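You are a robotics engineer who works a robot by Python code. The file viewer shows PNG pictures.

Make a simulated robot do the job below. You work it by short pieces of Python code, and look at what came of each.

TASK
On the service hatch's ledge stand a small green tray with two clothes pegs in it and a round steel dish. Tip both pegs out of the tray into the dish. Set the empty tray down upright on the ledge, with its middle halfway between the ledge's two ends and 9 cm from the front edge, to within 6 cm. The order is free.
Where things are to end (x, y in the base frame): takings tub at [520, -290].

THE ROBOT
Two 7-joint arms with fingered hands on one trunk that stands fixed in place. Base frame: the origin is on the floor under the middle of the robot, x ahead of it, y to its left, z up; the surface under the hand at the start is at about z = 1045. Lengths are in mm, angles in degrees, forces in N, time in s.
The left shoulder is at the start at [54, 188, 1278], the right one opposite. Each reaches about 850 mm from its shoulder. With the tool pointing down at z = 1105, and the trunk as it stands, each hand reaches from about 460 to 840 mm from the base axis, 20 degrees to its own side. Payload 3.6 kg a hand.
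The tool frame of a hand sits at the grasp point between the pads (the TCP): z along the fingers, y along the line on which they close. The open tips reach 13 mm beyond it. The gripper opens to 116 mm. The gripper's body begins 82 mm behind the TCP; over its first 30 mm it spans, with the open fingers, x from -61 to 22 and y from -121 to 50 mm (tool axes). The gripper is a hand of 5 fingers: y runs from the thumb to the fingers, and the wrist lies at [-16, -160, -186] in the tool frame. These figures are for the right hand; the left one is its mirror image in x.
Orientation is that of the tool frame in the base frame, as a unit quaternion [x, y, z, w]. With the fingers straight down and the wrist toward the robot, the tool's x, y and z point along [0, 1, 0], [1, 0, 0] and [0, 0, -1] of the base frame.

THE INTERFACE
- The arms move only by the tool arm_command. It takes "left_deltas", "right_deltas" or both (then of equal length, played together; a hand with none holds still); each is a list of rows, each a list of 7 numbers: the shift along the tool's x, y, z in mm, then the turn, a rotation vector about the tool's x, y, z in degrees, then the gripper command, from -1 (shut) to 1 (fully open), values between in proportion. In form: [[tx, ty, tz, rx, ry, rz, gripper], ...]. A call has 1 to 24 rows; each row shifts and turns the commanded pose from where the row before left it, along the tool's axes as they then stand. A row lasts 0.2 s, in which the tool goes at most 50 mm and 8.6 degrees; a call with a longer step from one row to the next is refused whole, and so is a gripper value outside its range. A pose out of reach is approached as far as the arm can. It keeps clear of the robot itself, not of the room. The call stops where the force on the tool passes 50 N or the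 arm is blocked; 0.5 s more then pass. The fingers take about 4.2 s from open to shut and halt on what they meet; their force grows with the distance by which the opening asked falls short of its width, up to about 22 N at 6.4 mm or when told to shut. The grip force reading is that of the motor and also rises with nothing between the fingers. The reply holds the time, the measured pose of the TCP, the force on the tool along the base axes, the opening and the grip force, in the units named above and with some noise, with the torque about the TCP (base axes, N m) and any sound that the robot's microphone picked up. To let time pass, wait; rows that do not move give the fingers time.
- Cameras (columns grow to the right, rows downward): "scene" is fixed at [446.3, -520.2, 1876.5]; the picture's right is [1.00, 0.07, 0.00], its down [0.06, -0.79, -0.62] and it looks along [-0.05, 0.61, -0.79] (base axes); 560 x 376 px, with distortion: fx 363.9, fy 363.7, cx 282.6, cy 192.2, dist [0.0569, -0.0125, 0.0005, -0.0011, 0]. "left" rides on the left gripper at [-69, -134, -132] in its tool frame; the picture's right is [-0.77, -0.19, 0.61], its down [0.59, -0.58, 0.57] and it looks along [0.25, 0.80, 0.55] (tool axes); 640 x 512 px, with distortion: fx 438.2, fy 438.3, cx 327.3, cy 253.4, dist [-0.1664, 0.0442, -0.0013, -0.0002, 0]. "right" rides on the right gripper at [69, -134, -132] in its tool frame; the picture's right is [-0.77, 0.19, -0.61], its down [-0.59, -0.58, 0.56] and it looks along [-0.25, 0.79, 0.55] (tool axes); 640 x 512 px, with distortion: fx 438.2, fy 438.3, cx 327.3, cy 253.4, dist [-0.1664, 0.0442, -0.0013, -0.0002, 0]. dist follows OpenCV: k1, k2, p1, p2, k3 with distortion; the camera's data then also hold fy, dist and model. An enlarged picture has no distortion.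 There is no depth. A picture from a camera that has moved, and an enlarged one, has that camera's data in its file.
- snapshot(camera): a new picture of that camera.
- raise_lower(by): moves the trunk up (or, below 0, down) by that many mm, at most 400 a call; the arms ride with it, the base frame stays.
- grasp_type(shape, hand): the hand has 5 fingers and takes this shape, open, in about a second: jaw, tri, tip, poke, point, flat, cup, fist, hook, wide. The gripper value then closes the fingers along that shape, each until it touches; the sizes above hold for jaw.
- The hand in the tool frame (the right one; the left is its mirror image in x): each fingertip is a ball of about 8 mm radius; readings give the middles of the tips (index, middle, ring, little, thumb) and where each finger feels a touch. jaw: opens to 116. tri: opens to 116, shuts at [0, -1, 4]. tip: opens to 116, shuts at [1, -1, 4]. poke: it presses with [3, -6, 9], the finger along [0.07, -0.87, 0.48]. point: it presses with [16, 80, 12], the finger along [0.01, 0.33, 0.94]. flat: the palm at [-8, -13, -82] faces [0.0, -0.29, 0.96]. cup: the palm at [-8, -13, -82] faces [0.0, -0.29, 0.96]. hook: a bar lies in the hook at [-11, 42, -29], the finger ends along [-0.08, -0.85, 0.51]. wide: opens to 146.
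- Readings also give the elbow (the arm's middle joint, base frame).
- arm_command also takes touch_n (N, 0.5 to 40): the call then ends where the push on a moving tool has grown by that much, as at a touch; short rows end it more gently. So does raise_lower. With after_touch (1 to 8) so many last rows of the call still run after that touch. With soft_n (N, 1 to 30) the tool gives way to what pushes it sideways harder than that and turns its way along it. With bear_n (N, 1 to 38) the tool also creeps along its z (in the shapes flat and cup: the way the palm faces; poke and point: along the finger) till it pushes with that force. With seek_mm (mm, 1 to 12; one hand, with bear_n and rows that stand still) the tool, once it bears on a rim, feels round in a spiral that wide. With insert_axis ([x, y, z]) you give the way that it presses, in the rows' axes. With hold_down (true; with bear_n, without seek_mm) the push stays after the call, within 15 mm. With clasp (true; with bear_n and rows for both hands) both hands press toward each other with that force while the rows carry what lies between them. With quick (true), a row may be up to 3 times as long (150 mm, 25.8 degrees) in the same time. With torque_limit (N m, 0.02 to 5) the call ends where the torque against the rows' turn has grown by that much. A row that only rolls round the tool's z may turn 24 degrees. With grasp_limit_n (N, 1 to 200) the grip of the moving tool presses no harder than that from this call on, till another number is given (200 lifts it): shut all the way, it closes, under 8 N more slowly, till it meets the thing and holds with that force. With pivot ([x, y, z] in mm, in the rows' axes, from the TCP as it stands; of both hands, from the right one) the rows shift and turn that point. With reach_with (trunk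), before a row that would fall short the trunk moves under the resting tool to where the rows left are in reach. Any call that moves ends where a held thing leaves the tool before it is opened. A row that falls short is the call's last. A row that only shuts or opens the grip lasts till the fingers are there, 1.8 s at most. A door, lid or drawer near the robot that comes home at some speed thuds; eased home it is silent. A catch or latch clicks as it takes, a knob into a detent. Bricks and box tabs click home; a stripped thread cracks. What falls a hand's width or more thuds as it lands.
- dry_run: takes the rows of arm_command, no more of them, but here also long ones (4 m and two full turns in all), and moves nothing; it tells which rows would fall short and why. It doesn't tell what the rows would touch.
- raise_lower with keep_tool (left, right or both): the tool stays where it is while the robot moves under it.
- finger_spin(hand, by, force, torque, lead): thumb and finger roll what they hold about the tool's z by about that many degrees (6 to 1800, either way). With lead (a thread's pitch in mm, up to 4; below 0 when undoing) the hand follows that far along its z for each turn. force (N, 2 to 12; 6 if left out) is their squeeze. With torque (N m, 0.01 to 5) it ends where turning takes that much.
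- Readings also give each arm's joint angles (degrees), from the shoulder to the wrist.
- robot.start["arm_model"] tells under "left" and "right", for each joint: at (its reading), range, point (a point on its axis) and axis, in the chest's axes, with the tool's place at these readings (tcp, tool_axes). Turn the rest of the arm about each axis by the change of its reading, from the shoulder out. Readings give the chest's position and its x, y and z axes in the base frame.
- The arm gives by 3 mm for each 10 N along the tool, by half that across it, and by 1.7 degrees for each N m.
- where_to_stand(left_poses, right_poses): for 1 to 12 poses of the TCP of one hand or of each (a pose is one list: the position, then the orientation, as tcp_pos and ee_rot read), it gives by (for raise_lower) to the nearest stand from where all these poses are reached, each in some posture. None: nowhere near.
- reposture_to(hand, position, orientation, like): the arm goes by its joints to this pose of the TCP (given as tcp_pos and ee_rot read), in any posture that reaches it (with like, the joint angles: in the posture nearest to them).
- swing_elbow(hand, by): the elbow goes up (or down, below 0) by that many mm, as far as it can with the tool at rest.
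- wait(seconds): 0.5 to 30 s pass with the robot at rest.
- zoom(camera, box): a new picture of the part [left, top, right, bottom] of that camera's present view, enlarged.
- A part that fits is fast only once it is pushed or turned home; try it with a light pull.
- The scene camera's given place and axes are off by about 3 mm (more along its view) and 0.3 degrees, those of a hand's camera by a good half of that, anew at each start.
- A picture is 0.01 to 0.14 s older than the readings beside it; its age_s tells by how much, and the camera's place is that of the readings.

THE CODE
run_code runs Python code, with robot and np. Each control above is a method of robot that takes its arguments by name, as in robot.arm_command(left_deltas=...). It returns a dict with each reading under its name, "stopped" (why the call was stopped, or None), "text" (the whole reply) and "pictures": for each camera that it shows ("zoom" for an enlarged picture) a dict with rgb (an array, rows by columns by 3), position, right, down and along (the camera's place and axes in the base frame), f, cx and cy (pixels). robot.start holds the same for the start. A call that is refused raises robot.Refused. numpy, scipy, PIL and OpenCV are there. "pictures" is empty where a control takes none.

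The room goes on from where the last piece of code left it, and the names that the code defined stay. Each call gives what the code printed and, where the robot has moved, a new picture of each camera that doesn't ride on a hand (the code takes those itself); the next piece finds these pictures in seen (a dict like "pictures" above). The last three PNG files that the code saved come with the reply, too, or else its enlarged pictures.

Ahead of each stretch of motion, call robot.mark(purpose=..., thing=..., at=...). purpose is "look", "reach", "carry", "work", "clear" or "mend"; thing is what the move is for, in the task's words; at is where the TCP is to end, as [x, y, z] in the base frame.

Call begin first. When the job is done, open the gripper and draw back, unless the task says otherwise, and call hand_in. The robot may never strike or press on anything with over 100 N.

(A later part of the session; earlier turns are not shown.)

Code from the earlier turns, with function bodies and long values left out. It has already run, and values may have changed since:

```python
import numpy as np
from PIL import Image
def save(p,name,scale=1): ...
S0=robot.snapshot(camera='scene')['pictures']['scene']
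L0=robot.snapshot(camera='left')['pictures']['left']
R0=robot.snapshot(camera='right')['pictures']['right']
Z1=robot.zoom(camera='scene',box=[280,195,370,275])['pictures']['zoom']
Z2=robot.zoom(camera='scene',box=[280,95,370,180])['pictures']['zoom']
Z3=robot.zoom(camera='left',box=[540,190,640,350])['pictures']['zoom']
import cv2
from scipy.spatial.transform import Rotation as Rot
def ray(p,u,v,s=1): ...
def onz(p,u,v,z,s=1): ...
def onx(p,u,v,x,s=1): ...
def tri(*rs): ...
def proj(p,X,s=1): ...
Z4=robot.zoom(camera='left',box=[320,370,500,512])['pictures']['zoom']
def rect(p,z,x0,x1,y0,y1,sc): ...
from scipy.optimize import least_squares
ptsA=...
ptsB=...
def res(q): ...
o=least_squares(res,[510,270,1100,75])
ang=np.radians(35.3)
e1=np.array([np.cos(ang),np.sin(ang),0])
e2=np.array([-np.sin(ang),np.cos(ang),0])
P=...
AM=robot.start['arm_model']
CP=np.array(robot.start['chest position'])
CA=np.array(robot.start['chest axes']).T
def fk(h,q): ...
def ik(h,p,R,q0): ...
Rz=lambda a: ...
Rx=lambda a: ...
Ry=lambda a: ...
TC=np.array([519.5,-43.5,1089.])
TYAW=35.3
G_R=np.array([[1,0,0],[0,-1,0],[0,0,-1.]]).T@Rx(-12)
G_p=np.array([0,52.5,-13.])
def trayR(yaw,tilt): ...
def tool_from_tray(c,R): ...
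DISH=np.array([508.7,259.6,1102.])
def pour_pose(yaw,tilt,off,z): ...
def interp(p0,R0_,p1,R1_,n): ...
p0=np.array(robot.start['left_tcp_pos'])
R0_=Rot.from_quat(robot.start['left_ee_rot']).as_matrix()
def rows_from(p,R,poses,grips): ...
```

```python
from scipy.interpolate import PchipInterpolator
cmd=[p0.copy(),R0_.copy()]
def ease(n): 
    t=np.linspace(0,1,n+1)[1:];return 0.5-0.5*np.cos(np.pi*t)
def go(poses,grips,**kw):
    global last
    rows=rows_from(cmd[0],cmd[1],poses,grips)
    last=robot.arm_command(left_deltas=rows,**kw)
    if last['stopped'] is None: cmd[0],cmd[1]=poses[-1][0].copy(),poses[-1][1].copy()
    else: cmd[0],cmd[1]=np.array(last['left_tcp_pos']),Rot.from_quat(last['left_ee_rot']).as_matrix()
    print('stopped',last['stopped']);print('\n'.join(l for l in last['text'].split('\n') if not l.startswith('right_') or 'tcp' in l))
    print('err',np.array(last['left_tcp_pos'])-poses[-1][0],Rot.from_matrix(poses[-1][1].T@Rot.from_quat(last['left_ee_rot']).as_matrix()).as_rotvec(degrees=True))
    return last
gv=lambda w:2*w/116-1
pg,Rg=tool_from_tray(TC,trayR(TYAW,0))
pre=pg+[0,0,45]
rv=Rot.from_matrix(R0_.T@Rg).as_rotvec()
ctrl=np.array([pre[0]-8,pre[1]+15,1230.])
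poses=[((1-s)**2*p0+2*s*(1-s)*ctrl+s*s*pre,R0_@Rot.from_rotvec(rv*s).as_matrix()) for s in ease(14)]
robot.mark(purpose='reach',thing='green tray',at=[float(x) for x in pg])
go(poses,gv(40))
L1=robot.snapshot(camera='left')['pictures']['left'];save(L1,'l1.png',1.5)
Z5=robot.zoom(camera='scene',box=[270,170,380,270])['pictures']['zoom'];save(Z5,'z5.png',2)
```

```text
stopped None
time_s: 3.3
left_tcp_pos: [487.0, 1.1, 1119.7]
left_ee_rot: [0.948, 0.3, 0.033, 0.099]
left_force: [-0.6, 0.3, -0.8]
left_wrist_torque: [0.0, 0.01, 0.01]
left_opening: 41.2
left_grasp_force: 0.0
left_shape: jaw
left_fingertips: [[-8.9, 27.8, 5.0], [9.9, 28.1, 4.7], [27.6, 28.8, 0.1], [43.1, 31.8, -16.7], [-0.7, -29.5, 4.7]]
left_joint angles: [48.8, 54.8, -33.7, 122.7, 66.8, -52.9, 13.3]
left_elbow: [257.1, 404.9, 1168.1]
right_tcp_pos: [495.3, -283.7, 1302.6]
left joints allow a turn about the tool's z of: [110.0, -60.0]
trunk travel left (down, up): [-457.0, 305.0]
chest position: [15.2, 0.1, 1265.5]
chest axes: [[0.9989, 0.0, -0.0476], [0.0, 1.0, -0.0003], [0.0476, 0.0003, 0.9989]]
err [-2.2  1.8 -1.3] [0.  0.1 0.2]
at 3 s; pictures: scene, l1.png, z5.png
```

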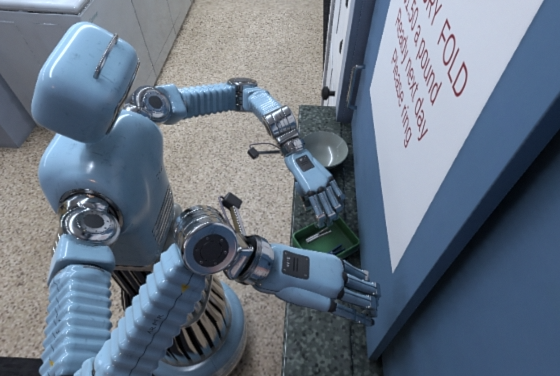

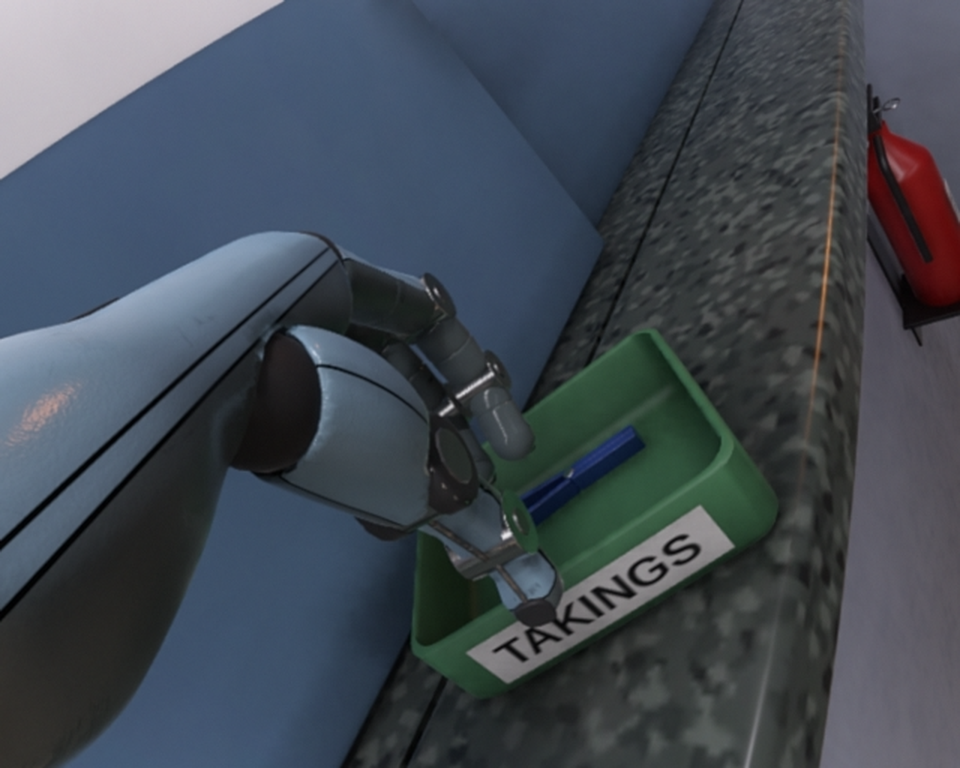

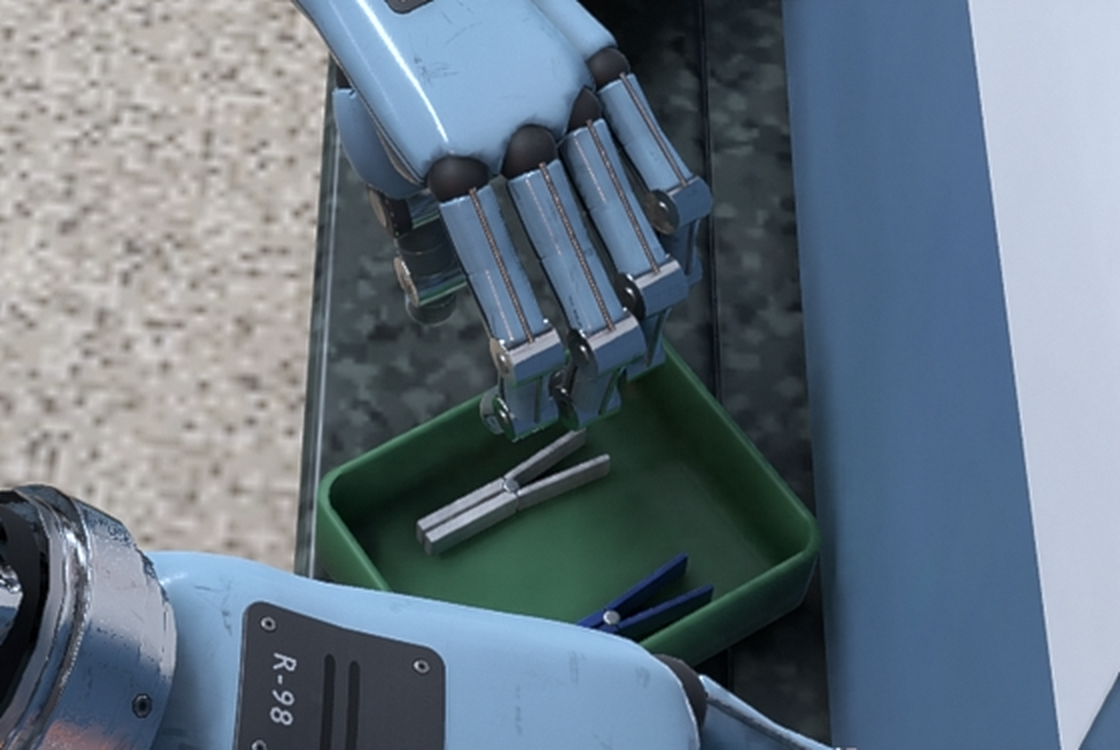

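```python
def rr(a,b,r,z):
    o=[]
    for cx,cy,a0 in ((a-r,b-r,0),(-a+r,b-r,90),(-a+r,-b+r,180),(a-r,-b+r,270)):
        for t in np.radians(np.linspace(a0,a0+90,6)): o.append([cx+r*np.cos(t),cy+r*np.sin(t),z])
    o=np.array(o+[o[0]]);return np.concatenate([np.linspace(o[i],o[i+1],max(2,int(np.linalg.norm(o[i+1]-o[i])/5))) for i in range(len(o)-1)])
RIM=rr(69.2,54.6,11,0);BOT=rr(66,51.5,9,-42)
def overlay(p,c,R,name,s,extra=None):
    im=np.array(Image.fromarray(np.asarray(p['rgb']).astype(np.uint8)).resize((int(p['rgb'].shape[1]*s),int(p['rgb'].shape[0]*s)),Image.LANCZOS))
    for P_,col in ((RIM,(255,255,0)),(BOT,(255,0,255))):
        for u,v in proj(p,c+P_@R.T,s): cv2.circle(im,(int(round(u)),int(round(v))),1,col,-1)
    if extra is not None:
        for u,v in proj(p,extra,s): cv2.circle(im,(int(round(u)),int(round(v))),3,(255,0,0),-1)
    Image.fromarray(im).save(name)
def meas(r=None):
    r=r or last;return np.array(r['left_tcp_pos']),Rot.from_quat(r['left_ee_rot']).as_matrix()
pm,Rm=meas();tips=pm+np.array(last['left_fingertips'])@Rm.T;print(tips)
Z6=robot.zoom(camera='left',box=[250,200,550,480])['pictures']['zoom']
overlay(Z6,TC,trayR(TYAW,0),'o1.png',1.5,tips);overlay(Z5,TC,trayR(TYAW,0),'o2.png',2,tips)
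```

```text
[[ 496.   -27.1 1120.6]
 [ 511.5  -16.5 1121. ]
 [ 525.8   -6.1 1125.7]
 [ 538.1    3.3 1142.8]
 [ 470.4   23.5 1109. ]]
at 3 s; pictures: o1.png, o2.png
```

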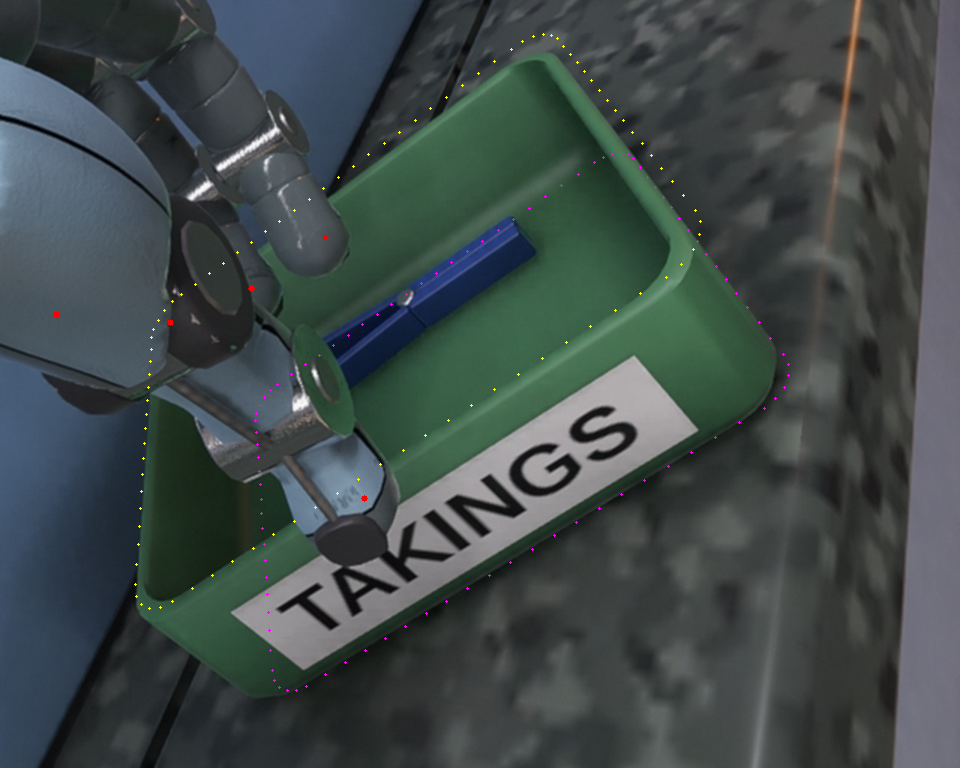

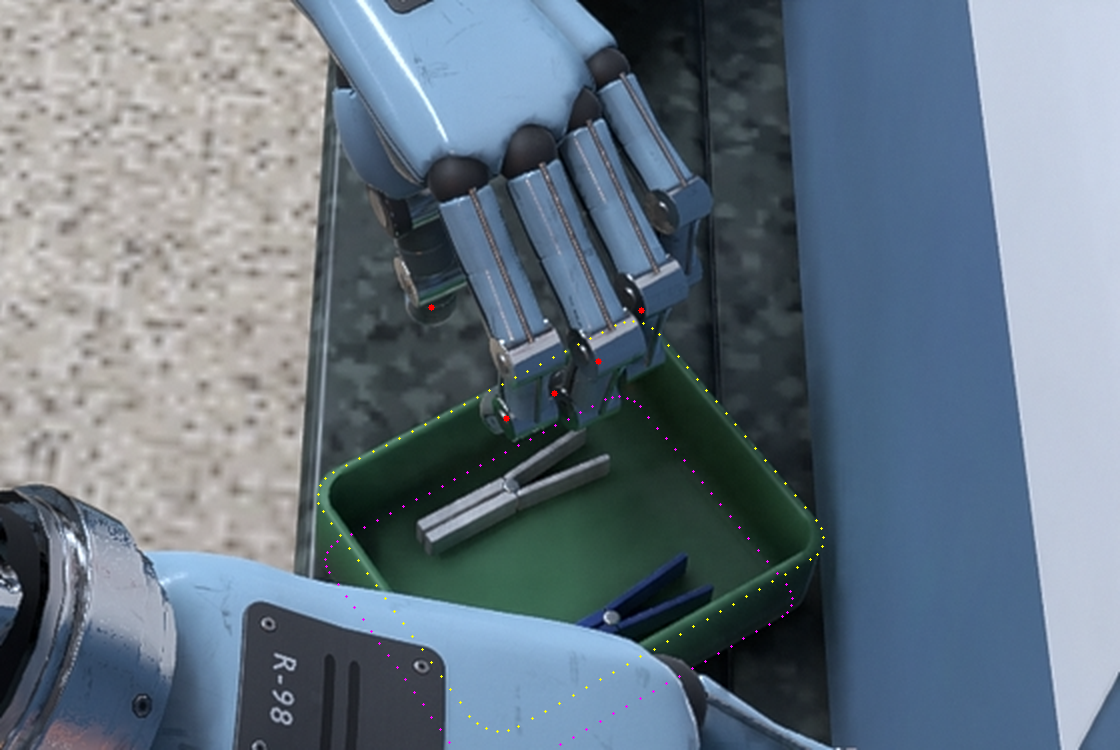

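```python
obs=[(Z6,1.5,'c',[(340,188),(420,128),(500,67)]),(Z6,1.5,'d',[(565,62),(620,135),(690,232)]),(Z6,1.5,'b',[(148,410),(142,500),(137,590)]),(Z6,1.5,'ai',[(175,597),(290,524),(400,445),(655,276)]),
(Z1,2,'a',[(290,347),(620,175)]),(Z1,2,'b',[(682,183),(877,411)]),(Z1,2,'d',[(259,398),(330,500)]),(Z1,2,'ci',[(860,457),(670,563)]),
(Z3,1.5,'b',[(715,140),(566,490)]),(Z3,1.5,'c',[(810,93),(950,97)]),(Z3,1.5,'ai',[(625,546),(950,606)])]
def res(q):
    c=q[:3];R=Rz(q[3]);a,b,t=q[4:7];r=[]
    for p,s,w,pts in obs:
        for u,v in pts:
            X=R.T@(onz(p,u,v,c[2],s)-c)
            r.append({'a':X[1]-b,'ai':X[1]-b+t,'c':X[1]+b,'ci':X[1]+b-t,'b':X[0]-a,'d':X[0]+a}[w])
    return np.r_[r,0.5*(t-4)]
o=least_squares(res,np.r_[TC,TYAW,69,54.6,4]);print(o.x,o.fun)
for z in (1043,1045,1047): print(z,[Rz(o.x[3]).T@(onz(Z6,u,v,z,1.5)-o.x[:3]) for u,v in ((290,692),(740,420))])
print('blue jaw',tri(ray(Z6,404,298,1.5),ray(Z1,625,537,2)))
for u,v in ((385,420),(398,432),(589,297),(620,335),(716,459),(748,498)): print(Rz(o.x[3]).T@(onz(Z1,u,v,1061,2)-o.x[:3]))
```

```text
[ 521.2  -42.2 1085.7   35.4   69.3   55.8    6.2] [ 0.7  0.4 -0.4  0.   0.4  1.2  0.6  0.7  0.4  0.3  1.  -0.6 -0.8  0.6
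  0.4 -0.9 -0.4 -0.5 -1.1 -0.5  0.1 -0.6  0.2 -0.  -0.3  0.  -1.   1.1]
1043 [array([ 62.2,  46.8, -42.7]), array([-53.7,  47.4, -42.7])]
1045 [array([ 60.8,  48.6, -40.7]), array([-53.8,  49.2, -40.7])]
1047 [array([ 59.3,  50.5, -38.7]), array([-54. ,  51.1, -38.7])]
blue jaw (array([ 537.3,  -65. , 1061.6]), [0.7, 0.7])
[-35.7  35.7 -24.7]
[-34.7  30.7 -24.7]
[ 35.5  39.3 -24.7]
[ 35.6  24.6 -24.7]
[ 34.7 -21.1 -24.7]
[ 34.8 -35.3 -24.7]
at 3 s; pictures: none, as the robot has not moved
```

```python
TC=np.array([521.2,-42.2,1086.]);TYAW=35.4
G_p=np.array([-2,52.5,-12.]);BOT=rr(66,51.5,9,-40);RIM=rr(69.3,55.2,11,0)
pg,Rg=tool_from_tray(TC,trayR(TYAW,0));print(pg)
cmd[0]=meas()[0]
a,Ra=cmd[0].copy(),cmd[1].copy();rv=Rot.from_matrix(Ra.T@Rg).as_rotvec()
poses=[(a+(pg-a)*s,Ra@Rot.from_rotvec(rv*s).as_matrix()) for s in ease(5)]
robot.mark(purpose='reach',thing='green tray',at=[float(x) for x in pg])
go(poses+[poses[-1]]*2,[gv(30)]*5+[-1,-1])
pm,Rm=meas();tips=pm+np.array(last['left_fingertips'])@Rm.T;print(tips)
Z7=robot.zoom(camera='left',box=[250,150,600,450])['pictures']['zoom']
Z8=robot.zoom(camera='scene',box=[270,170,380,270])['pictures']['zoom']
overlay(Z7,TC,trayR(TYAW,0),'o1.png',1.5,tips);overlay(Z8,TC,trayR(TYAW,0),'o2.png',2,tips)
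```

```text
[ 489.2   -0.6 1074. ]
stopped None
time_s: 7.0
left_tcp_pos: [488.9, -0.3, 1070.8]
left_ee_rot: [0.948, 0.301, 0.032, 0.1]
left_force: [-1.1, -0.9, -0.1]
left_mean force: [-0.58, -0.46, 0.06]
left_wrist_torque: [0.0, -0.12, -0.1]
left_opening: 10.7
left_grasp_force: 22.3
left_shape: jaw
left_fingertips: [[-8.8, 4.2, 4.1], [8.6, 4.1, 3.2], [27.1, 4.1, -0.8], [43.8, 5.2, -16.1], [-1.1, -10.5, 0.6]]
left_touch: [[-8.5, -1.1, 3.0], [8.4, -2.0, 2.1], [27.2, -1.9, -1.6], [44.3, 0.0, -14.6], [-1.6, -4.7, 1.6]]
left_joint angles: [43.4, 52.7, -36.6, 121.4, 61.2, -48.7, 11.1]
left_elbow: [241.6, 403.1, 1140.4]
right_tcp_pos: [495.1, -283.8, 1302.6]
left joints allow a turn about the tool's z of: [120.0, -70.0]
trunk travel left (down, up): [-457.0, 305.0]
chest position: [15.1, -0.1, 1265.5]
chest axes: [[0.9989, -0.0001, -0.0475], [0.0001, 1.0, -0.0002], [0.0475, 0.0002, 0.9989]]
err [-0.3  0.3 -3.2] [-0.1 -0.   0.2]
[[ 484.6   -9.4 1067.7]
 [ 498.6    0.8 1068.5]
 [ 513.3   12.2 1072.5]
 [ 525.7   23.6 1087.7]
 [ 482.2    7.4 1068. ]]
at 7 s; pictures: scene, o1.png, o2.png
```

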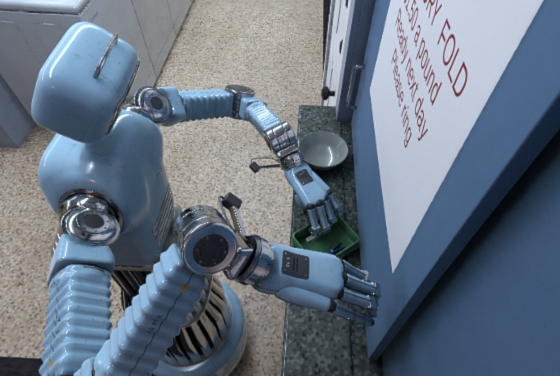

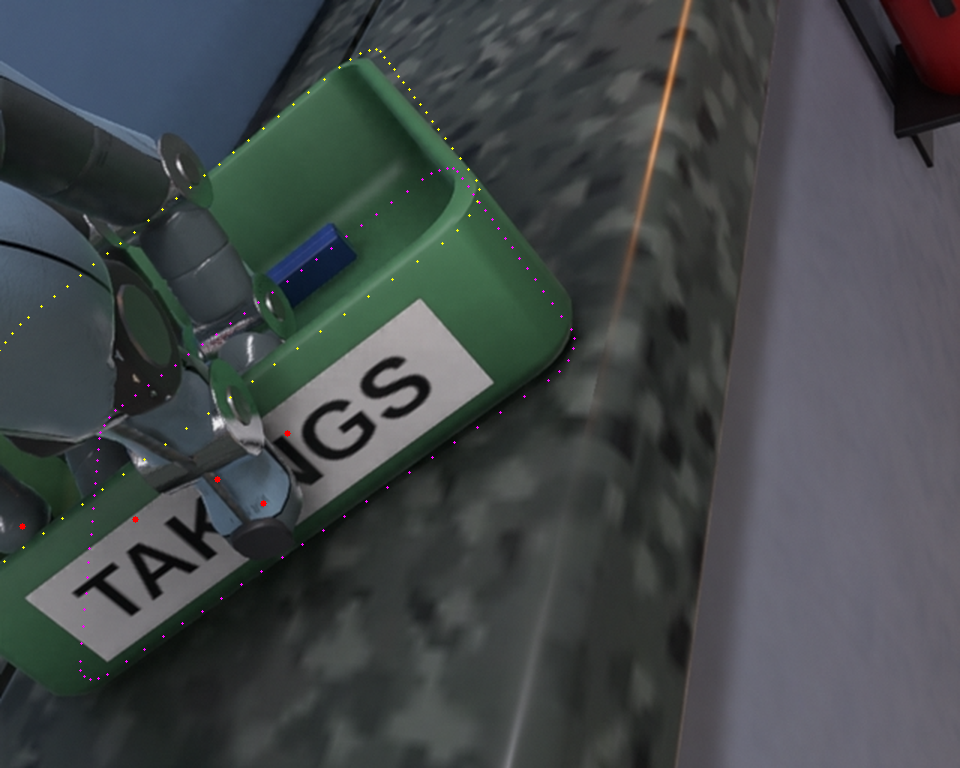

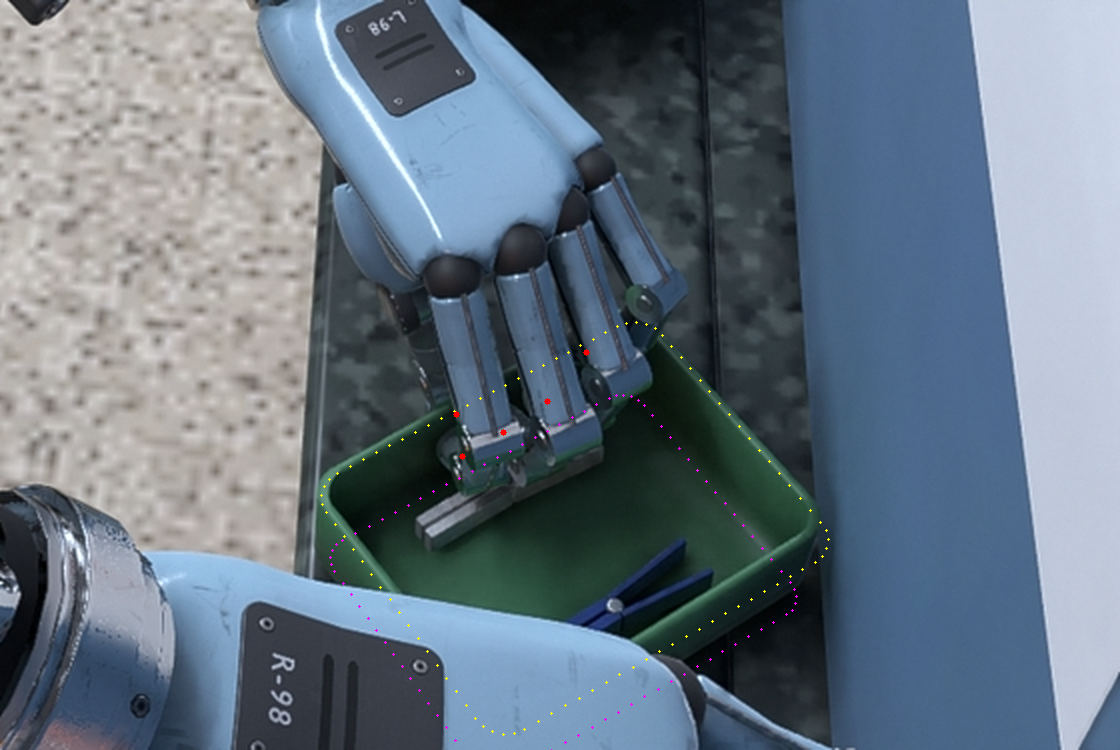

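```python
pm,Rm=meas();Rt=trayR(TYAW,0)
G_p=Rt.T@(pm-TC);print(G_p);GRASP_Z=pm[2]
cmd[0]=pm.copy()
B=[TC,TC+[-12,4,60],np.array([500,10,1168.]),np.array([496,150,1168.])]
def bez(B,s): return (1-s)**3*B[0]+3*s*(1-s)**2*B[1]+3*s*s*(1-s)*B[2]+s**3*B[3]
poses=[tool_from_tray(bez(B,s),trayR(TYAW+(43-TYAW)*s*s,0)) for s in ease(12)]
robot.mark(purpose='carry',thing='green tray',at=[float(x) for x in poses[-1][0]])
go(poses,-1)
def tray_now():
    pm,Rm=meas();Rt=Rm@G_R.T;return pm-Rt@G_p,Rt
Z9=robot.zoom(camera='left',box=[250,150,600,450])['pictures']['zoom']
Z10=robot.zoom(camera='scene',box=[270,110,380,210])['pictures']['zoom']
overlay(Z9,*tray_now(),'o1.png',1.5);overlay(Z10,*tray_now(),'o2.png',2)
```

```text
[ -2.1  52.9 -15.2]
stopped None
time_s: 9.8
left_tcp_pos: [462.9, 187.9, 1153.3]
left_ee_rot: [0.927, 0.361, 0.037, 0.098]
left_force: [0.4, -0.7, -0.9]
left_wrist_torque: [0.05, 0.02, 0.0]
left_opening: 11.2
left_grasp_force: 22.1
left_shape: jaw
left_fingertips: [[-8.8, 4.2, 4.1], [9.5, 3.8, 3.6], [26.6, 2.6, -1.3], [44.0, 4.2, -16.5], [-1.1, -12.3, 0.8]]
left_touch: [[-8.5, -2.1, 2.5], [8.6, -1.3, 1.5], [27.5, -3.7, -2.8], [44.1, -0.7, -15.2], [-0.3, -6.3, 3.3]]
left_joint angles: [18.2, 82.5, -2.4, 122.8, 100.7, -44.7, -10.9]
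left_elbow: [111.2, 497.1, 1236.3]
right_tcp_pos: [495.3, -283.7, 1302.6]
left joints allow a turn about the tool's z of: [160.0, -10.0]
trunk travel left (down, up): [-457.0, 305.0]
chest position: [15.3, 0.1, 1265.5]
chest axes: [[0.9989, 0.0, -0.0477], [0.0, 1.0, -0.0003], [0.0477, 0.0003, 0.9989]]
err [4.5 0.6 0.5] [-0.  -0.2  0.4]
at 10 s; pictures: scene, o1.png, o2.png
```

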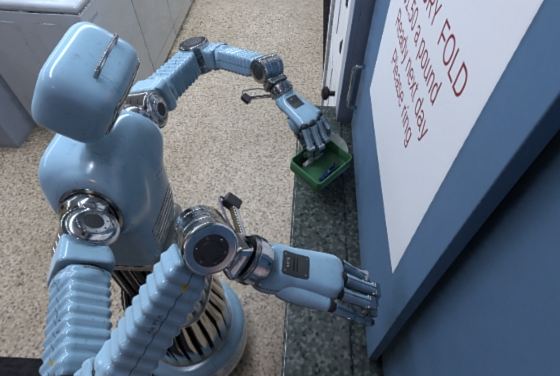

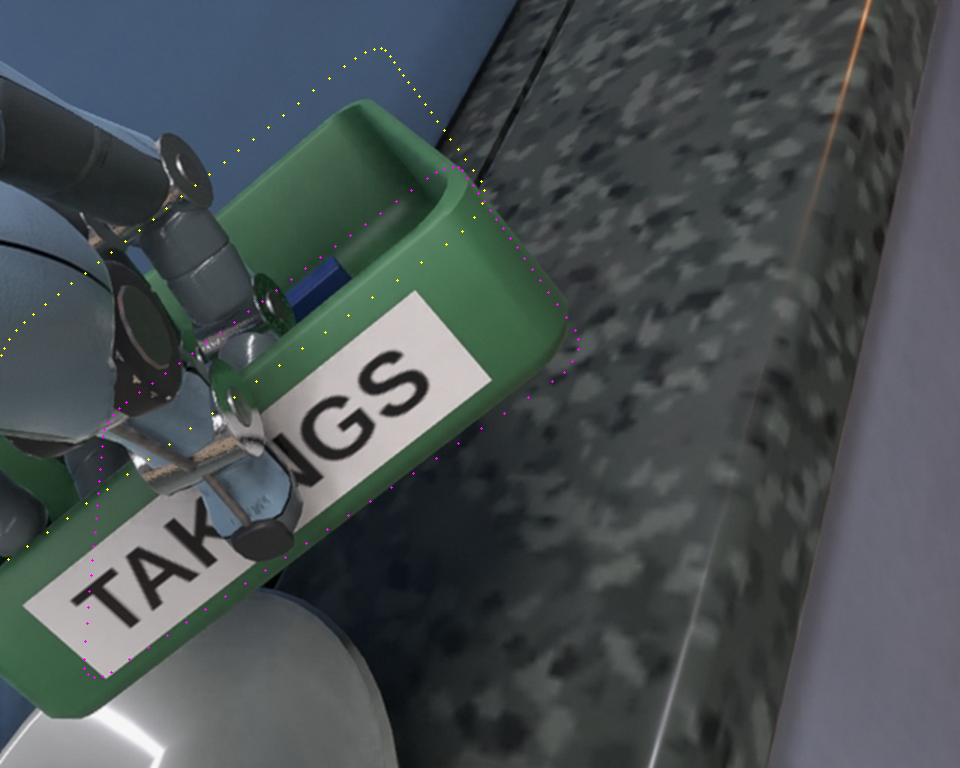

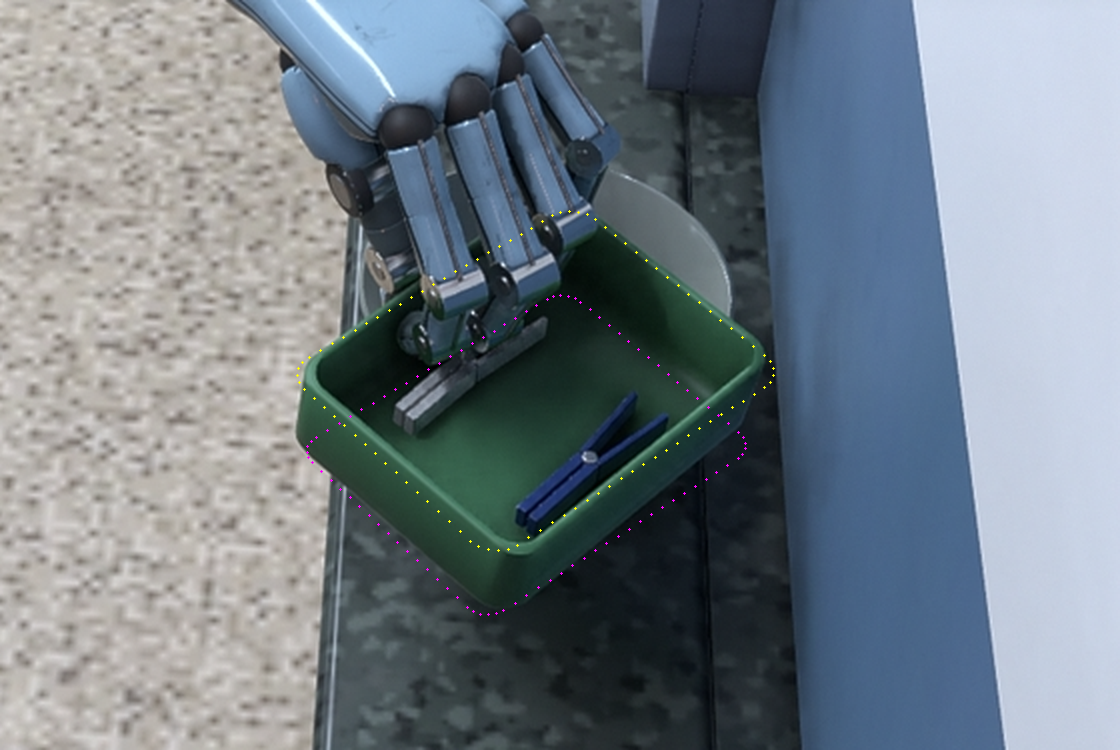

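```python
RIN=rr(69.3-4.5,55.2-4.5,7,0)
def dcurve(uv,pt):
    a=uv[:-1];b=uv[1:];d=b-a;t=np.clip(((pt-a)*d).sum(1)/((d*d).sum(1)+1e-9),0,1)
    return np.min(np.linalg.norm(a+d*t[:,None]-pt,axis=1))
def fit_tray(obs,c0,Rr):
    def res(q):
        c=c0+q[:3];R=Rr@Rot.from_rotvec(q[3:],degrees=True).as_matrix();r=[]
        for p,s,M,pts in obs:
            uv=proj(p,c+M@R.T,s);k=np.linalg.norm(c-p['position'])/p['f']/s
            r+=[dcurve(uv,np.array(pt,float))*k for pt in pts]
        return np.r_[r,0.03*q]
    o=least_squares(res,np.zeros(6),diff_step=None);print(o.x,o.fun[:-6])
    return c0+o.x[:3],Rr@Rot.from_rotvec(o.x[3:],degrees=True).as_matrix()
c1,R1=fit_tray([(Z9,1.5,RIM,[(220,212),(300,138),(345,105),(370,100),(420,142),(462,169)]),(Z9,1.5,RIN,[(290,332),(420,222),(448,185),(85,497)]),(Z9,1.5,BOT,[(110,702),(330,532),(540,370)]),
 (Z10,2,RIM,[(305,372),(325,346),(410,287),(610,222),(750,333)]),(Z10,2,RIN,[(540,530),(740,375),(325,393),(490,533)])],*tray_now())
print(c1,Rot.from_matrix(R1).as_euler('ZYX',degrees=True))
overlay(Z9,c1,R1,'o1.png',1.5,DISH+74*np.array([[np.cos(t),np.sin(t),0] for t in np.linspace(0,6.28,60)]));overlay(Z10,c1,R1,'o2.png',2)
```

```text
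[ 1.3  6.1 -2.7  6.4 -0.2  5.9] [0.9 0.5 0.1 1.1 1.6 0.5 0.9 0.3 0.4 1.3 0.4 1.4 2.4 0.  0.5 0.2 0.5 0.
 1.6 0.1 1.9 1.7]
[ 501.5  156.5 1165.8] [48.4 -0.4  6.4]
at 10 s; pictures: o1.png, o2.png
```

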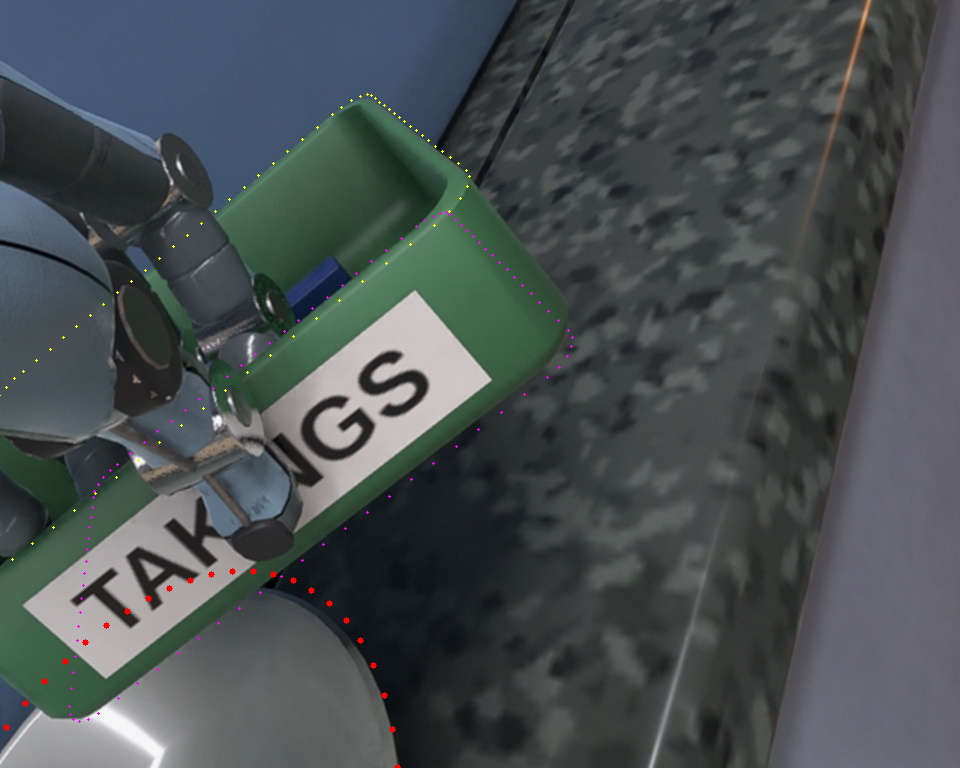

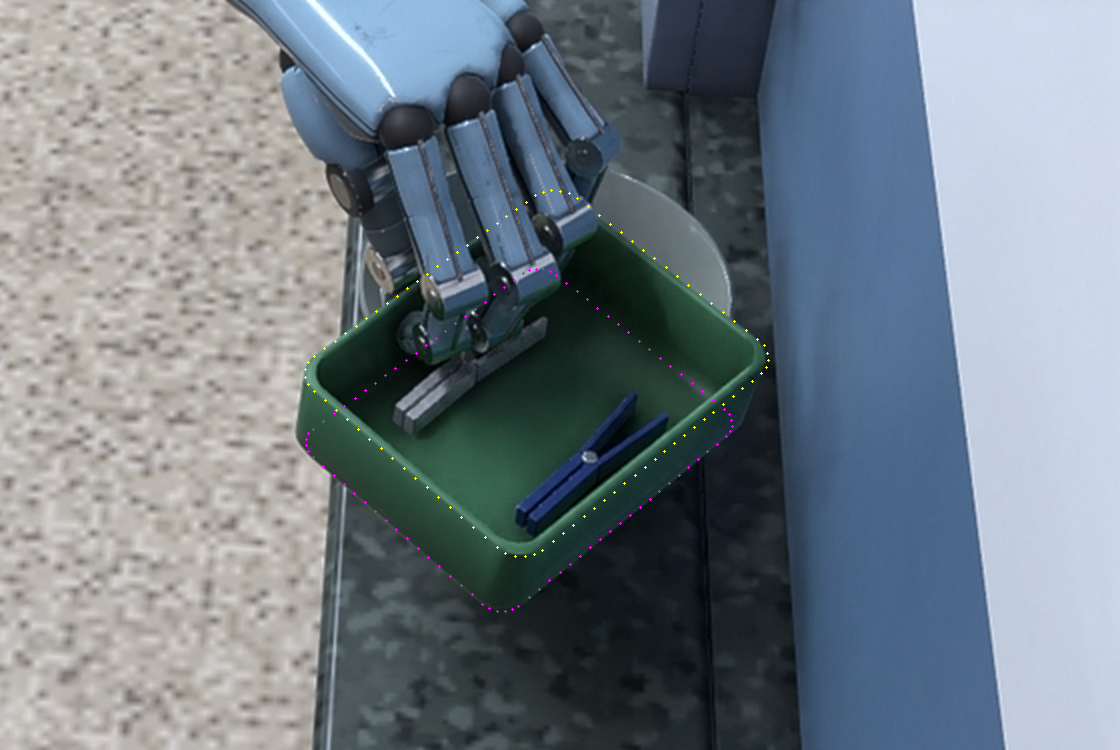

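```python
pm,Rm=meas()
G_R0,G_p0=G_R.copy(),G_p.copy()
G_R=R1.T@Rm;G_p=R1.T@(pm-c1);print(G_p)
TP=np.r_[RIM,BOT,(RIM[:1]+BOT[:1])/2]
def pour2(az,psi,th,off,z,lat=0,roll=0):
    R=Rz(az)@Ry(-th)@Rz(-psi)@Rx(roll);ps=np.radians(psi)
    Ld=58.3*np.cos(ps)+44.2*np.sin(ps)+11
    lip=DISH+Rz(az)@np.array([off,lat,0]);lip[2]=z
    return lip-R@(-Ld*np.array([np.cos(ps),np.sin(ps),0])),R
def clear(c,R):
    X=c+TP@R.T;r=np.linalg.norm(X[:,:2]-DISH[:2],axis=1)
    p,Rr=tool_from_tray(c,R)
    return 'xmax %.0f zmin %.0f rimdist %.0f'%(X[:,0].max(),X[:,2].min(),np.hypot(r-74,X[:,2]-1102).min()),'cam',p+Rr@[-69,-134,-132],'wrist',p+Rr@[16,-160,-186]
for az,psi in ((60,25),(70,25),(80,25),(80,32),(90,32)):
    ks=[pour2(az,psi,55,-35,1135,5),pour2(az,psi,80,0,1114,5),pour2(az,psi,95,13,1104,5),pour2(az,psi,115,15,1100,5),pour2(az,psi,135,15,1100,5)]
    print(az,psi)
    for k in ks: print('  ',*clear(*k))
    seq=ks+[ks[2],ks[0],(np.array([500,120,1166.]),trayR(52,0)),(np.array([505,-150,1140.]),trayR(62,0)),(np.array([518,-290,1086.]),trayR(68,0))]
    print(robot.dry_run(left_deltas=rows_from(pm,Rm,[tool_from_tray(*k) for k in seq],-1))['text'].split('\n')[0])
```

```text
[ -2.2  48.  -17.9]
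60 25
   xmax 599 zmin 1115 rimdist 41 cam [ 302.3  361.8 1277.1] wrist [ 318.4  374.  1379.2]
   xmax 596 zmin 1111 rimdist 33 cam [ 288.8  338.4 1251.4] wrist [ 282.5  311.8 1351.7]
   xmax 588 zmin 1104 rimdist 22 cam [ 278.3  320.1 1225.9] wrist [ 259.4  271.8 1316.1]
   xmax 568 zmin 1100 rimdist 30 cam [ 260.7  289.7 1188.7] wrist [ 227.9  217.4 1255.8]
   xmax 548 zmin 1100 rimdist 24 cam [ 248.9  269.3 1144.7] wrist [ 207.1  181.2 1180.7]
left hand would fall short: row 4, 5, 6, 9, 10 (row 4: joint 4 at its end (1 is at the shoulder); short by 32.0 mm and 18.0 degrees; another posture of the arm reaches the last pose; with reach_with the robot looks for a place from which the rows are in reach)
70 25
   xmax 594 zmin 1115 rimdist 41 cam [ 287.7  324.4 1277.1] wrist [ 301.4  339.2 1379.2]
   xmax 592 zmin 1111 rimdist 33 cam [ 278.5  299.1 1251.4] wrist [ 276.8  271.7 1351.7]
   xmax 586 zmin 1104 rimdist 22 cam [ 271.3  279.2 1225.9] wrist [ 261.   228.3 1316.1]
   xmax 572 zmin 1100 rimdist 30 cam [ 259.2  246.2 1188.7] wrist [ 239.5  169.2 1255.8]
   xmax 558 zmin 1100 rimdist 24 cam [ 251.2  224.1 1144.7] wrist [ 225.3  130.  1180.7]
left hand would fall short: row 4, 5, 6, 9, 10 (row 4: joint 1, 4 at its end (1 is at the shoulder); short by 29.0 mm and 16.0 degrees; another posture of the arm reaches the last pose; with reach_with the robot looks for a place from which the rows are in reach)
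80 25
   xmax 585 zmin 1115 rimdist 41 cam [ 279.8  285.  1277.1] wrist [ 290.7  302.  1379.2]
   xmax 585 zmin 1111 rimdist 33 cam [ 275.1  258.5 1251.4] wrist [ 278.2  231.3 1351.7]
   xmax 582 zmin 1104 rimdist 22 cam [ 271.5  237.7 1225.9] wrist [ 270.2  185.8 1316.1]
   xmax 575 zmin 1100 rimdist 30 cam [ 265.4  203.1 1188.7] wrist [ 259.3  123.9 1255.8]
   xmax 568 zmin 1100 rimdist 24 cam [ 261.3  179.9 1144.7] wrist [ 252.1   82.8 1180.7]
left hand would fall short: row 4, 5, 6, 9, 10 (row 4: joint 1, 2, 4 at its end (1 is at the shoulder); short by 5.0 mm and 2.0 degrees; another posture of the arm reaches the last pose; with reach_with the robot looks for a place from which the rows are in reach)
80 32
   xmax 588 zmin 1115 rimdist 43 cam [ 289.8  299.8 1300.4] wrist [ 311.8  313.9 1401.1]
   xmax 588 zmin 1111 rimdist 34 cam [ 283.1  262.1 1279.4] wrist [ 297.4  232.6 1378.1]
   xmax 585 zmin 1104 rimdist 23 cam [ 278.2  234.  1254.2] wrist [ 288.2  180.2 1342.7]
   xmax 579 zmin 1100 rimdist 31 cam [ 270.4  190.  1214.4] wrist [ 275.7  109.5 1280. ]
   xmax 572 zmin 1100 rimdist 27 cam [ 264.9  158.9 1164.8] wrist [ 267.2   60.9 1199.7]
left hand would fall short: row 4, 5, 6 (row 4: joint 4, 6 at its end (1 is at the shoulder); short by 31.0 mm and 16.0 degrees; another posture of the arm reaches the last pose; with reach_with the robot looks for a place from which the rows are in reach)
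90 32
   xmax 583 zmin 1115 rimdist 43 cam [ 286.1  261.2 1300.4] wrist [ 305.3  278.9 1401.1]
   xmax 583 zmin 1111 rimdist 34 cam [ 286.1  222.9 1279.4] wrist [ 305.3  196.4 1378.1]
   xmax 583 zmin 1104 rimdist 23 cam [ 286.1  194.3 1254.2] wrist [ 305.3  143.2 1342.7]
   xmax 583 zmin 1100 rimdist 31 cam [ 286.1  149.7 1214.4] wrist [ 305.3   71.3 1280. ]
   xmax 583 zmin 1100 rimdist 27 cam [ 286.1  118.1 1164.8] wrist [ 305.3   22.  1199.7]
every row is in reach
at 10 s; pictures: scene
```

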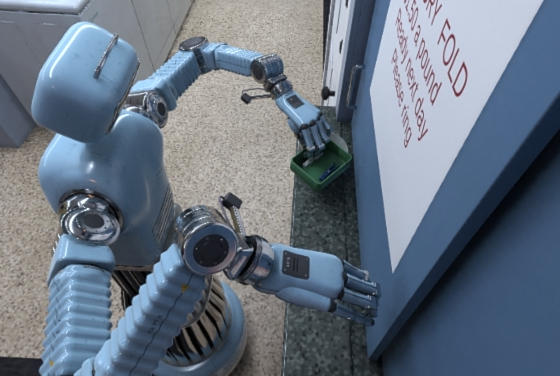

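```python
SH=np.array([54,188,1278.])
def test(ks,show=True):
    seq=ks+[ks[-3],(np.array([500,215,1190.]),trayR(45,35)),(np.array([500,120,1166.]),trayR(52,0)),(np.array([505,-150,1140.]),trayR(62,0)),(np.array([518,-290,1086.]),trayR(68,0))]
    T=[(pm,Rm)]+[tool_from_tray(*k) for k in seq];q=np.array(last['left_joint angles'])
    for k,a,b in zip(seq,T[:-1],T[1:]):
        for p,R in interp(*a,*b,5): q,e=ik('left',p,R,q)
        cl=clear(*k)
        if show: print('  ',cl[0],cl[4],round(np.linalg.norm(cl[4]-SH)),q.round(0),round(e))
    print(robot.dry_run(left_deltas=rows_from(pm,Rm,T[1:],-1))['text'].split('\n')[0])
for az,psi in ((35,8),(42,5),(48,0)):
    print(az,psi)
    test([(np.array([498,225,1192.]),Rz(80)@Ry(-40)@Rz(-35)),pour2(55,18,65,-22,1126,12),pour2(az+3,psi+2,82,2,1114,14),pour2(az,psi,95,13,1107,14),pour2(az,psi,115,15,1104,14),pour2(az,psi,135,15,1104,14)])
az,psi=90,32
test([pour2(az,psi,55,-35,1135,5),pour2(az,psi,80,0,1114,5),pour2(az,psi,95,13,1104,5),pour2(az,psi,115,15,1100,5),pour2(az,psi,135,15,1100,5)])
```

```text
35 8
   xmax 581 zmin 1110 rimdist 8 [ 322.7  321.8 1387.6] 320 [ 29.  96.  -4. 125.  93. -59. -22.] 0
   xmax 592 zmin 1113 rimdist 32 [ 286.3  368.1 1346.1] 302 [ -0.  81.  26. 128.  81. -56. -56.] 0
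   xmax 584 zmin 1112 rimdist 23 [ 282.9  412.9 1282.5] 321 [ -6.  67.  28. 124.  90. -46. -98.] 0
   xmax 569 zmin 1107 rimdist 18 [ 270.2  413.  1242.2] 314 [  -9.   59.   28.  126.   89.  -41. -117.] 0
   xmax 564 zmin 1104 rimdist 14 [ 239.9  391.8 1189.8] 290 [ -15.   48.   26.  132.   87.  -32. -142.] 0
   xmax 556 zmin 1104 rimdist 12 [ 223.8  380.4 1130.2] 296 [ -17.   36.   22.  134.   90.  -29. -172.] 17
   xmax 569 zmin 1107 rimdist 18 [ 270.2  413.  1242.2] 314 [  -7.   56.   28.  126.   88.  -43. -117.] 0
   xmax 588 zmin 1119 rimdist 17 [ 295.5  372.3 1298.7] 305 [  5.  65.  22. 128.  86. -55. -41.] 0
   xmax 582 zmin 1126 rimdist 24 [ 320.   305.1 1274.1] 291 [ 16.  59.   5. 131.  77. -57.   1.] 0
   xmax 582 zmin 1100 rimdist 256 [ 295.6    1.  1248.1] 307 [ 46.  15. -41. 129.  10. -86.  38.] 0
   xmax 592 zmin 1046 rimdist 394 [ 293.9 -161.7 1194.1] 432 [ 52.  -6. -54.  99. -11. -80.  50.] 0
left hand would fall short: row 6 (row 6: joint 7 at its end (1 is at the shoulder); short by 6.0 mm and 4.0 degrees; another posture of the arm reaches the last pose; with reach_with the robot looks for a place from which the rows are in reach)
42 5
   xmax 581 zmin 1110 rimdist 8 [ 322.7  321.8 1387.6] 320 [ 29.  96.  -4. 125.  93. -59. -22.] 0
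   xmax 592 zmin 1113 rimdist 32 [ 286.3  368.1 1346.1] 302 [ -0.  81.  26. 128.  81. -56. -56.] 0
   xmax 582 zmin 1112 rimdist 20 [ 261.8  385.5 1267.8] 287 [-11.  66.  28. 131.  73. -40. -80.] 0
   xmax 569 zmin 1107 rimdist 15 [ 252.   386.1 1227.2] 285 [-15.  62.  25. 132.  71. -29. -97.] 0
   xmax 565 zmin 1104 rimdist 11 [ 228.3  364.8 1176.2] 268 [ -21.   56.   19.  136.   58.  -16. -112.] 0
   xmax 558 zmin 1104 rimdist 10 [ 216.8  354.4 1119.5] 282 [ -25.   55.    9.  134.   46.    3. -126.] 0
   xmax 569 zmin 1107 rimdist 15 [ 252.   386.1 1227.2] 285 [-16.  63.  25. 132.  71. -27. -96.] 0
   xmax 588 zmin 1119 rimdist 17 [ 295.5  372.3 1298.7] 305 [  1.  71.  21. 128.  88. -49. -41.] 0
   xmax 582 zmin 1126 rimdist 24 [ 320.   305.1 1274.1] 291 [ 16.  66.   2. 131.  79. -50.   3.] 0
   xmax 582 zmin 1100 rimdist 256 [ 295.6    1.  1248.1] 307 [ 48.  17. -43. 129.  11. -86.  41.] 0
   xmax 592 zmin 1046 rimdist 394 [ 293.9 -161.7 1194.1] 432 [ 54.  -5. -56.  99.  -9. -80.  53.] 0
every row is in reach
48 0
   xmax 581 zmin 1110 rimdist 8 [ 322.7  321.8 1387.6] 320 [ 29.  96.  -4. 125.  93. -59. -22.] 0
   xmax 592 zmin 1113 rimdist 32 [ 286.3  368.1 1346.1] 302 [ -0.  81.  26. 128.  81. -56. -56.] 0
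   xmax 577 zmin 1112 rimdist 13 [ 244.   359.3 1242.6] 258 [-12.  60.  25. 138.  53. -40. -65.] 0
   xmax 571 zmin 1107 rimdist 11 [ 238.7  363.  1201.5] 266 [-17.  58.  21. 136.  48. -25. -78.] 0
   xmax 568 zmin 1104 rimdist 8 [ 223.2  345.7 1152.8] 263 [-20.  51.  14. 138.  33. -14. -92.] 0
   xmax 561 zmin 1104 rimdist 8 [ 217.7  339.6 1101.3] 285 [ -23.   46.    7.  133.   19.    2. -105.] 0
   xmax 571 zmin 1107 rimdist 11 [ 238.7  363.  1201.5] 266 [-17.  58.  21. 136.  48. -25. -78.] 0
   xmax 588 zmin 1119 rimdist 17 [ 295.5  372.3 1298.7] 305 [  2.  70.  21. 128.  88. -50. -41.] 0
   xmax 582 zmin 1126 rimdist 24 [ 320.   305.1 1274.1] 291 [ 16.  65.   3. 131.  79. -51.   2.] 0
   xmax 582 zmin 1100 rimdist 256 [ 295.6    1.  1248.1] 307 [ 48.  17. -42. 129.  10. -86.  41.] 0
   xmax 592 zmin 1046 rimdist 394 [ 293.9 -161.7 1194.1] 432 [ 54.  -5. -56.  99.  -9. -80.  52.] 0
every row is in reach
   xmax 583 zmin 1115 rimdist 43 [ 305.3  278.9 1401.1] 294 [ 45.  95. -15. 131.  76. -76.  -8.] 0
   xmax 583 zmin 1111 rimdist 34 [ 305.3  196.4 1378.1] 271 [  65.   79.  -34.  138.   57. -104.  -12.] 0
   xmax 583 zmin 1104 rimdist 23 [ 305.3  143.2 1342.7] 263 [  78.   72.  -55.  140.   47. -115.  -11.] 0
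   xmax 583 zmin 1100 rimdist 31 [ 305.3   71.3 1280. ] 277 [ 112.   57. -105.  137.   51. -115.    7.] 0
   xmax 583 zmin 1100 rimdist 27 [ 305.3   22.  1199.7] 311 [ 121.   31. -125.  129.   60. -115.   17.] 0
   xmax 583 zmin 1104 rimdist 23 [ 305.3  143.2 1342.7] 263 [ 131.   74. -119.  140.   57.  -88.   10.] 0
   xmax 588 zmin 1119 rimdist 17 [ 295.5  372.3 1298.7] 305 [ 143.  121. -145.  129.  109.  -16.  -56.] 0
   xmax 582 zmin 1126 rimdist 24 [ 320.   305.1 1274.1] 291 [ 131.   99. -144.  132.  117.    4.  -20.] 0
   xmax 582 zmin 1100 rimdist 256 [ 295.6    1.  1248.1] 307 [ 148.   18. -147.  127.  164.   51.    4.] 43
   xmax 592 zmin 1046 rimdist 394 [ 293.9 -161.7 1194.1] 432 [ 170.  -23. -147.   97.  164.   19.   57.] 69
every row is in reach
at 10 s; pictures: scene
```

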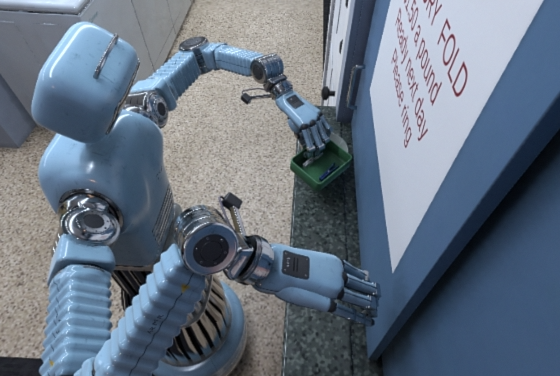

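```python
from scipy.interpolate import CubicSpline
def spline(keys,n,ts=None,prof=None):
    R0k=keys[0][1]
    Y=np.array([np.r_[c,Rot.from_matrix(R0k.T@R).as_rotvec()] for c,R in keys])
    if ts is None:
        d=np.hypot(np.linalg.norm(np.diff(Y[:,:3],axis=0),axis=1),np.linalg.norm(np.diff(Y[:,3:],axis=0),axis=1)*250);ts=np.r_[0,np.cumsum(d)]/d.sum()
    f=CubicSpline(ts,Y,bc_type='natural')
    return [(y[:3],R0k@Rot.from_rotvec(y[3:]).as_matrix()) for y in f(ease(n) if prof is None else prof)]
keys=[(c1,R1),(np.array([497,222,1206.]),Rz(80)@Ry(-40)@Rz(-35)),pour2(57,20,65,-24,1130,15)]
path=spline(keys,15)
for k in path: print(clear(*k)[0])
cmd[0],cmd[1]=meas()
poses=[tool_from_tray(*k) for k in path]
rows=np.array(rows_from(*cmd,poses,-1));print(np.linalg.norm(rows[:,3:6],axis=1))
assert min(float(clear(*k)[0].split()[-1]) for k in path)>12 and max(float(clear(*k)[0].split()[1]) for k in path)<594
robot.mark(purpose='work',thing='tip the pegs from the green tray into the dish',at=[float(x) for x in poses[-1][0]])
go(poses,-1)
Z11=robot.zoom(camera='left',box=[250,150,600,450])['pictures']['zoom']
Z12=robot.zoom(camera='scene',box=[275,90,375,180])['pictures']['zoom']
DR=DISH+74*np.array([[np.cos(t),np.sin(t),0] for t in np.linspace(0,6.28,40)])
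overlay(Z11,*tray_now(),'o1.png',1.5,DR);overlay(Z12,*tray_now(),'o2.png',2)
```

```text
xmax 584 zmin 1120 rimdist 24
xmax 583 zmin 1120 rimdist 29
xmax 583 zmin 1120 rimdist 35
xmax 582 zmin 1121 rimdist 41
xmax 581 zmin 1122 rimdist 41
xmax 581 zmin 1123 rimdist 37
xmax 580 zmin 1124 rimdist 30
xmax 580 zmin 1124 rimdist 22
xmax 582 zmin 1123 rimdist 29
xmax 585 zmin 1121 rimdist 42
xmax 586 zmin 1120 rimdist 42
xmax 587 zmin 1118 rimdist 42
xmax 588 zmin 1117 rimdist 39
xmax 588 zmin 1117 rimdist 37
xmax 588 zmin 1117 rimdist 37
[0.8 2.3 3.7 4.9 5.8 6.4 6.7 6.7 6.6 6.4 5.9 4.9 3.7 2.3 0.8]
stopped None
time_s: 13.4
left_tcp_pos: [472.0, 320.2, 1211.2]
left_ee_rot: [0.858, 0.162, 0.432, -0.223]
left_force: [0.1, -0.5, -1.0]
left_wrist_torque: [0.03, 0.0, -0.01]
left_opening: 11.2
left_grasp_force: 22.2
left_shape: jaw
left_fingertips: [[-7.9, 3.1, 4.5], [10.7, 3.8, 2.8], [27.8, 2.8, -2.0], [43.9, 3.7, -18.2], [-0.4, -12.7, 0.3]]
left_touch: [[-8.3, -2.3, 1.4], [10.2, -3.3, 1.3], [27.2, -2.8, -2.8], [44.1, -1.8, -14.6], [0.4, -7.4, 2.7]]
left_joint angles: [0.1, 84.2, 27.6, 128.9, 81.4, -58.5, -52.2]
left_elbow: [60.5, 505.5, 1245.8]
right_tcp_pos: [494.8, -284.0, 1302.5]
left joints allow a turn about the tool's z of: [90.0, -30.0]
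trunk travel left (down, up): [-457.0, 305.0]
chest position: [15.2, 0.2, 1265.6]
chest axes: [[0.9989, 0.0, -0.0476], [0.0, 1.0, -0.0004], [0.0476, 0.0004, 0.9989]]
err [-3.4  0.2  2.4] [ 0.4 -0.3 -0.2]
at 13 s; pictures: scene, o1.png, o2.png
```

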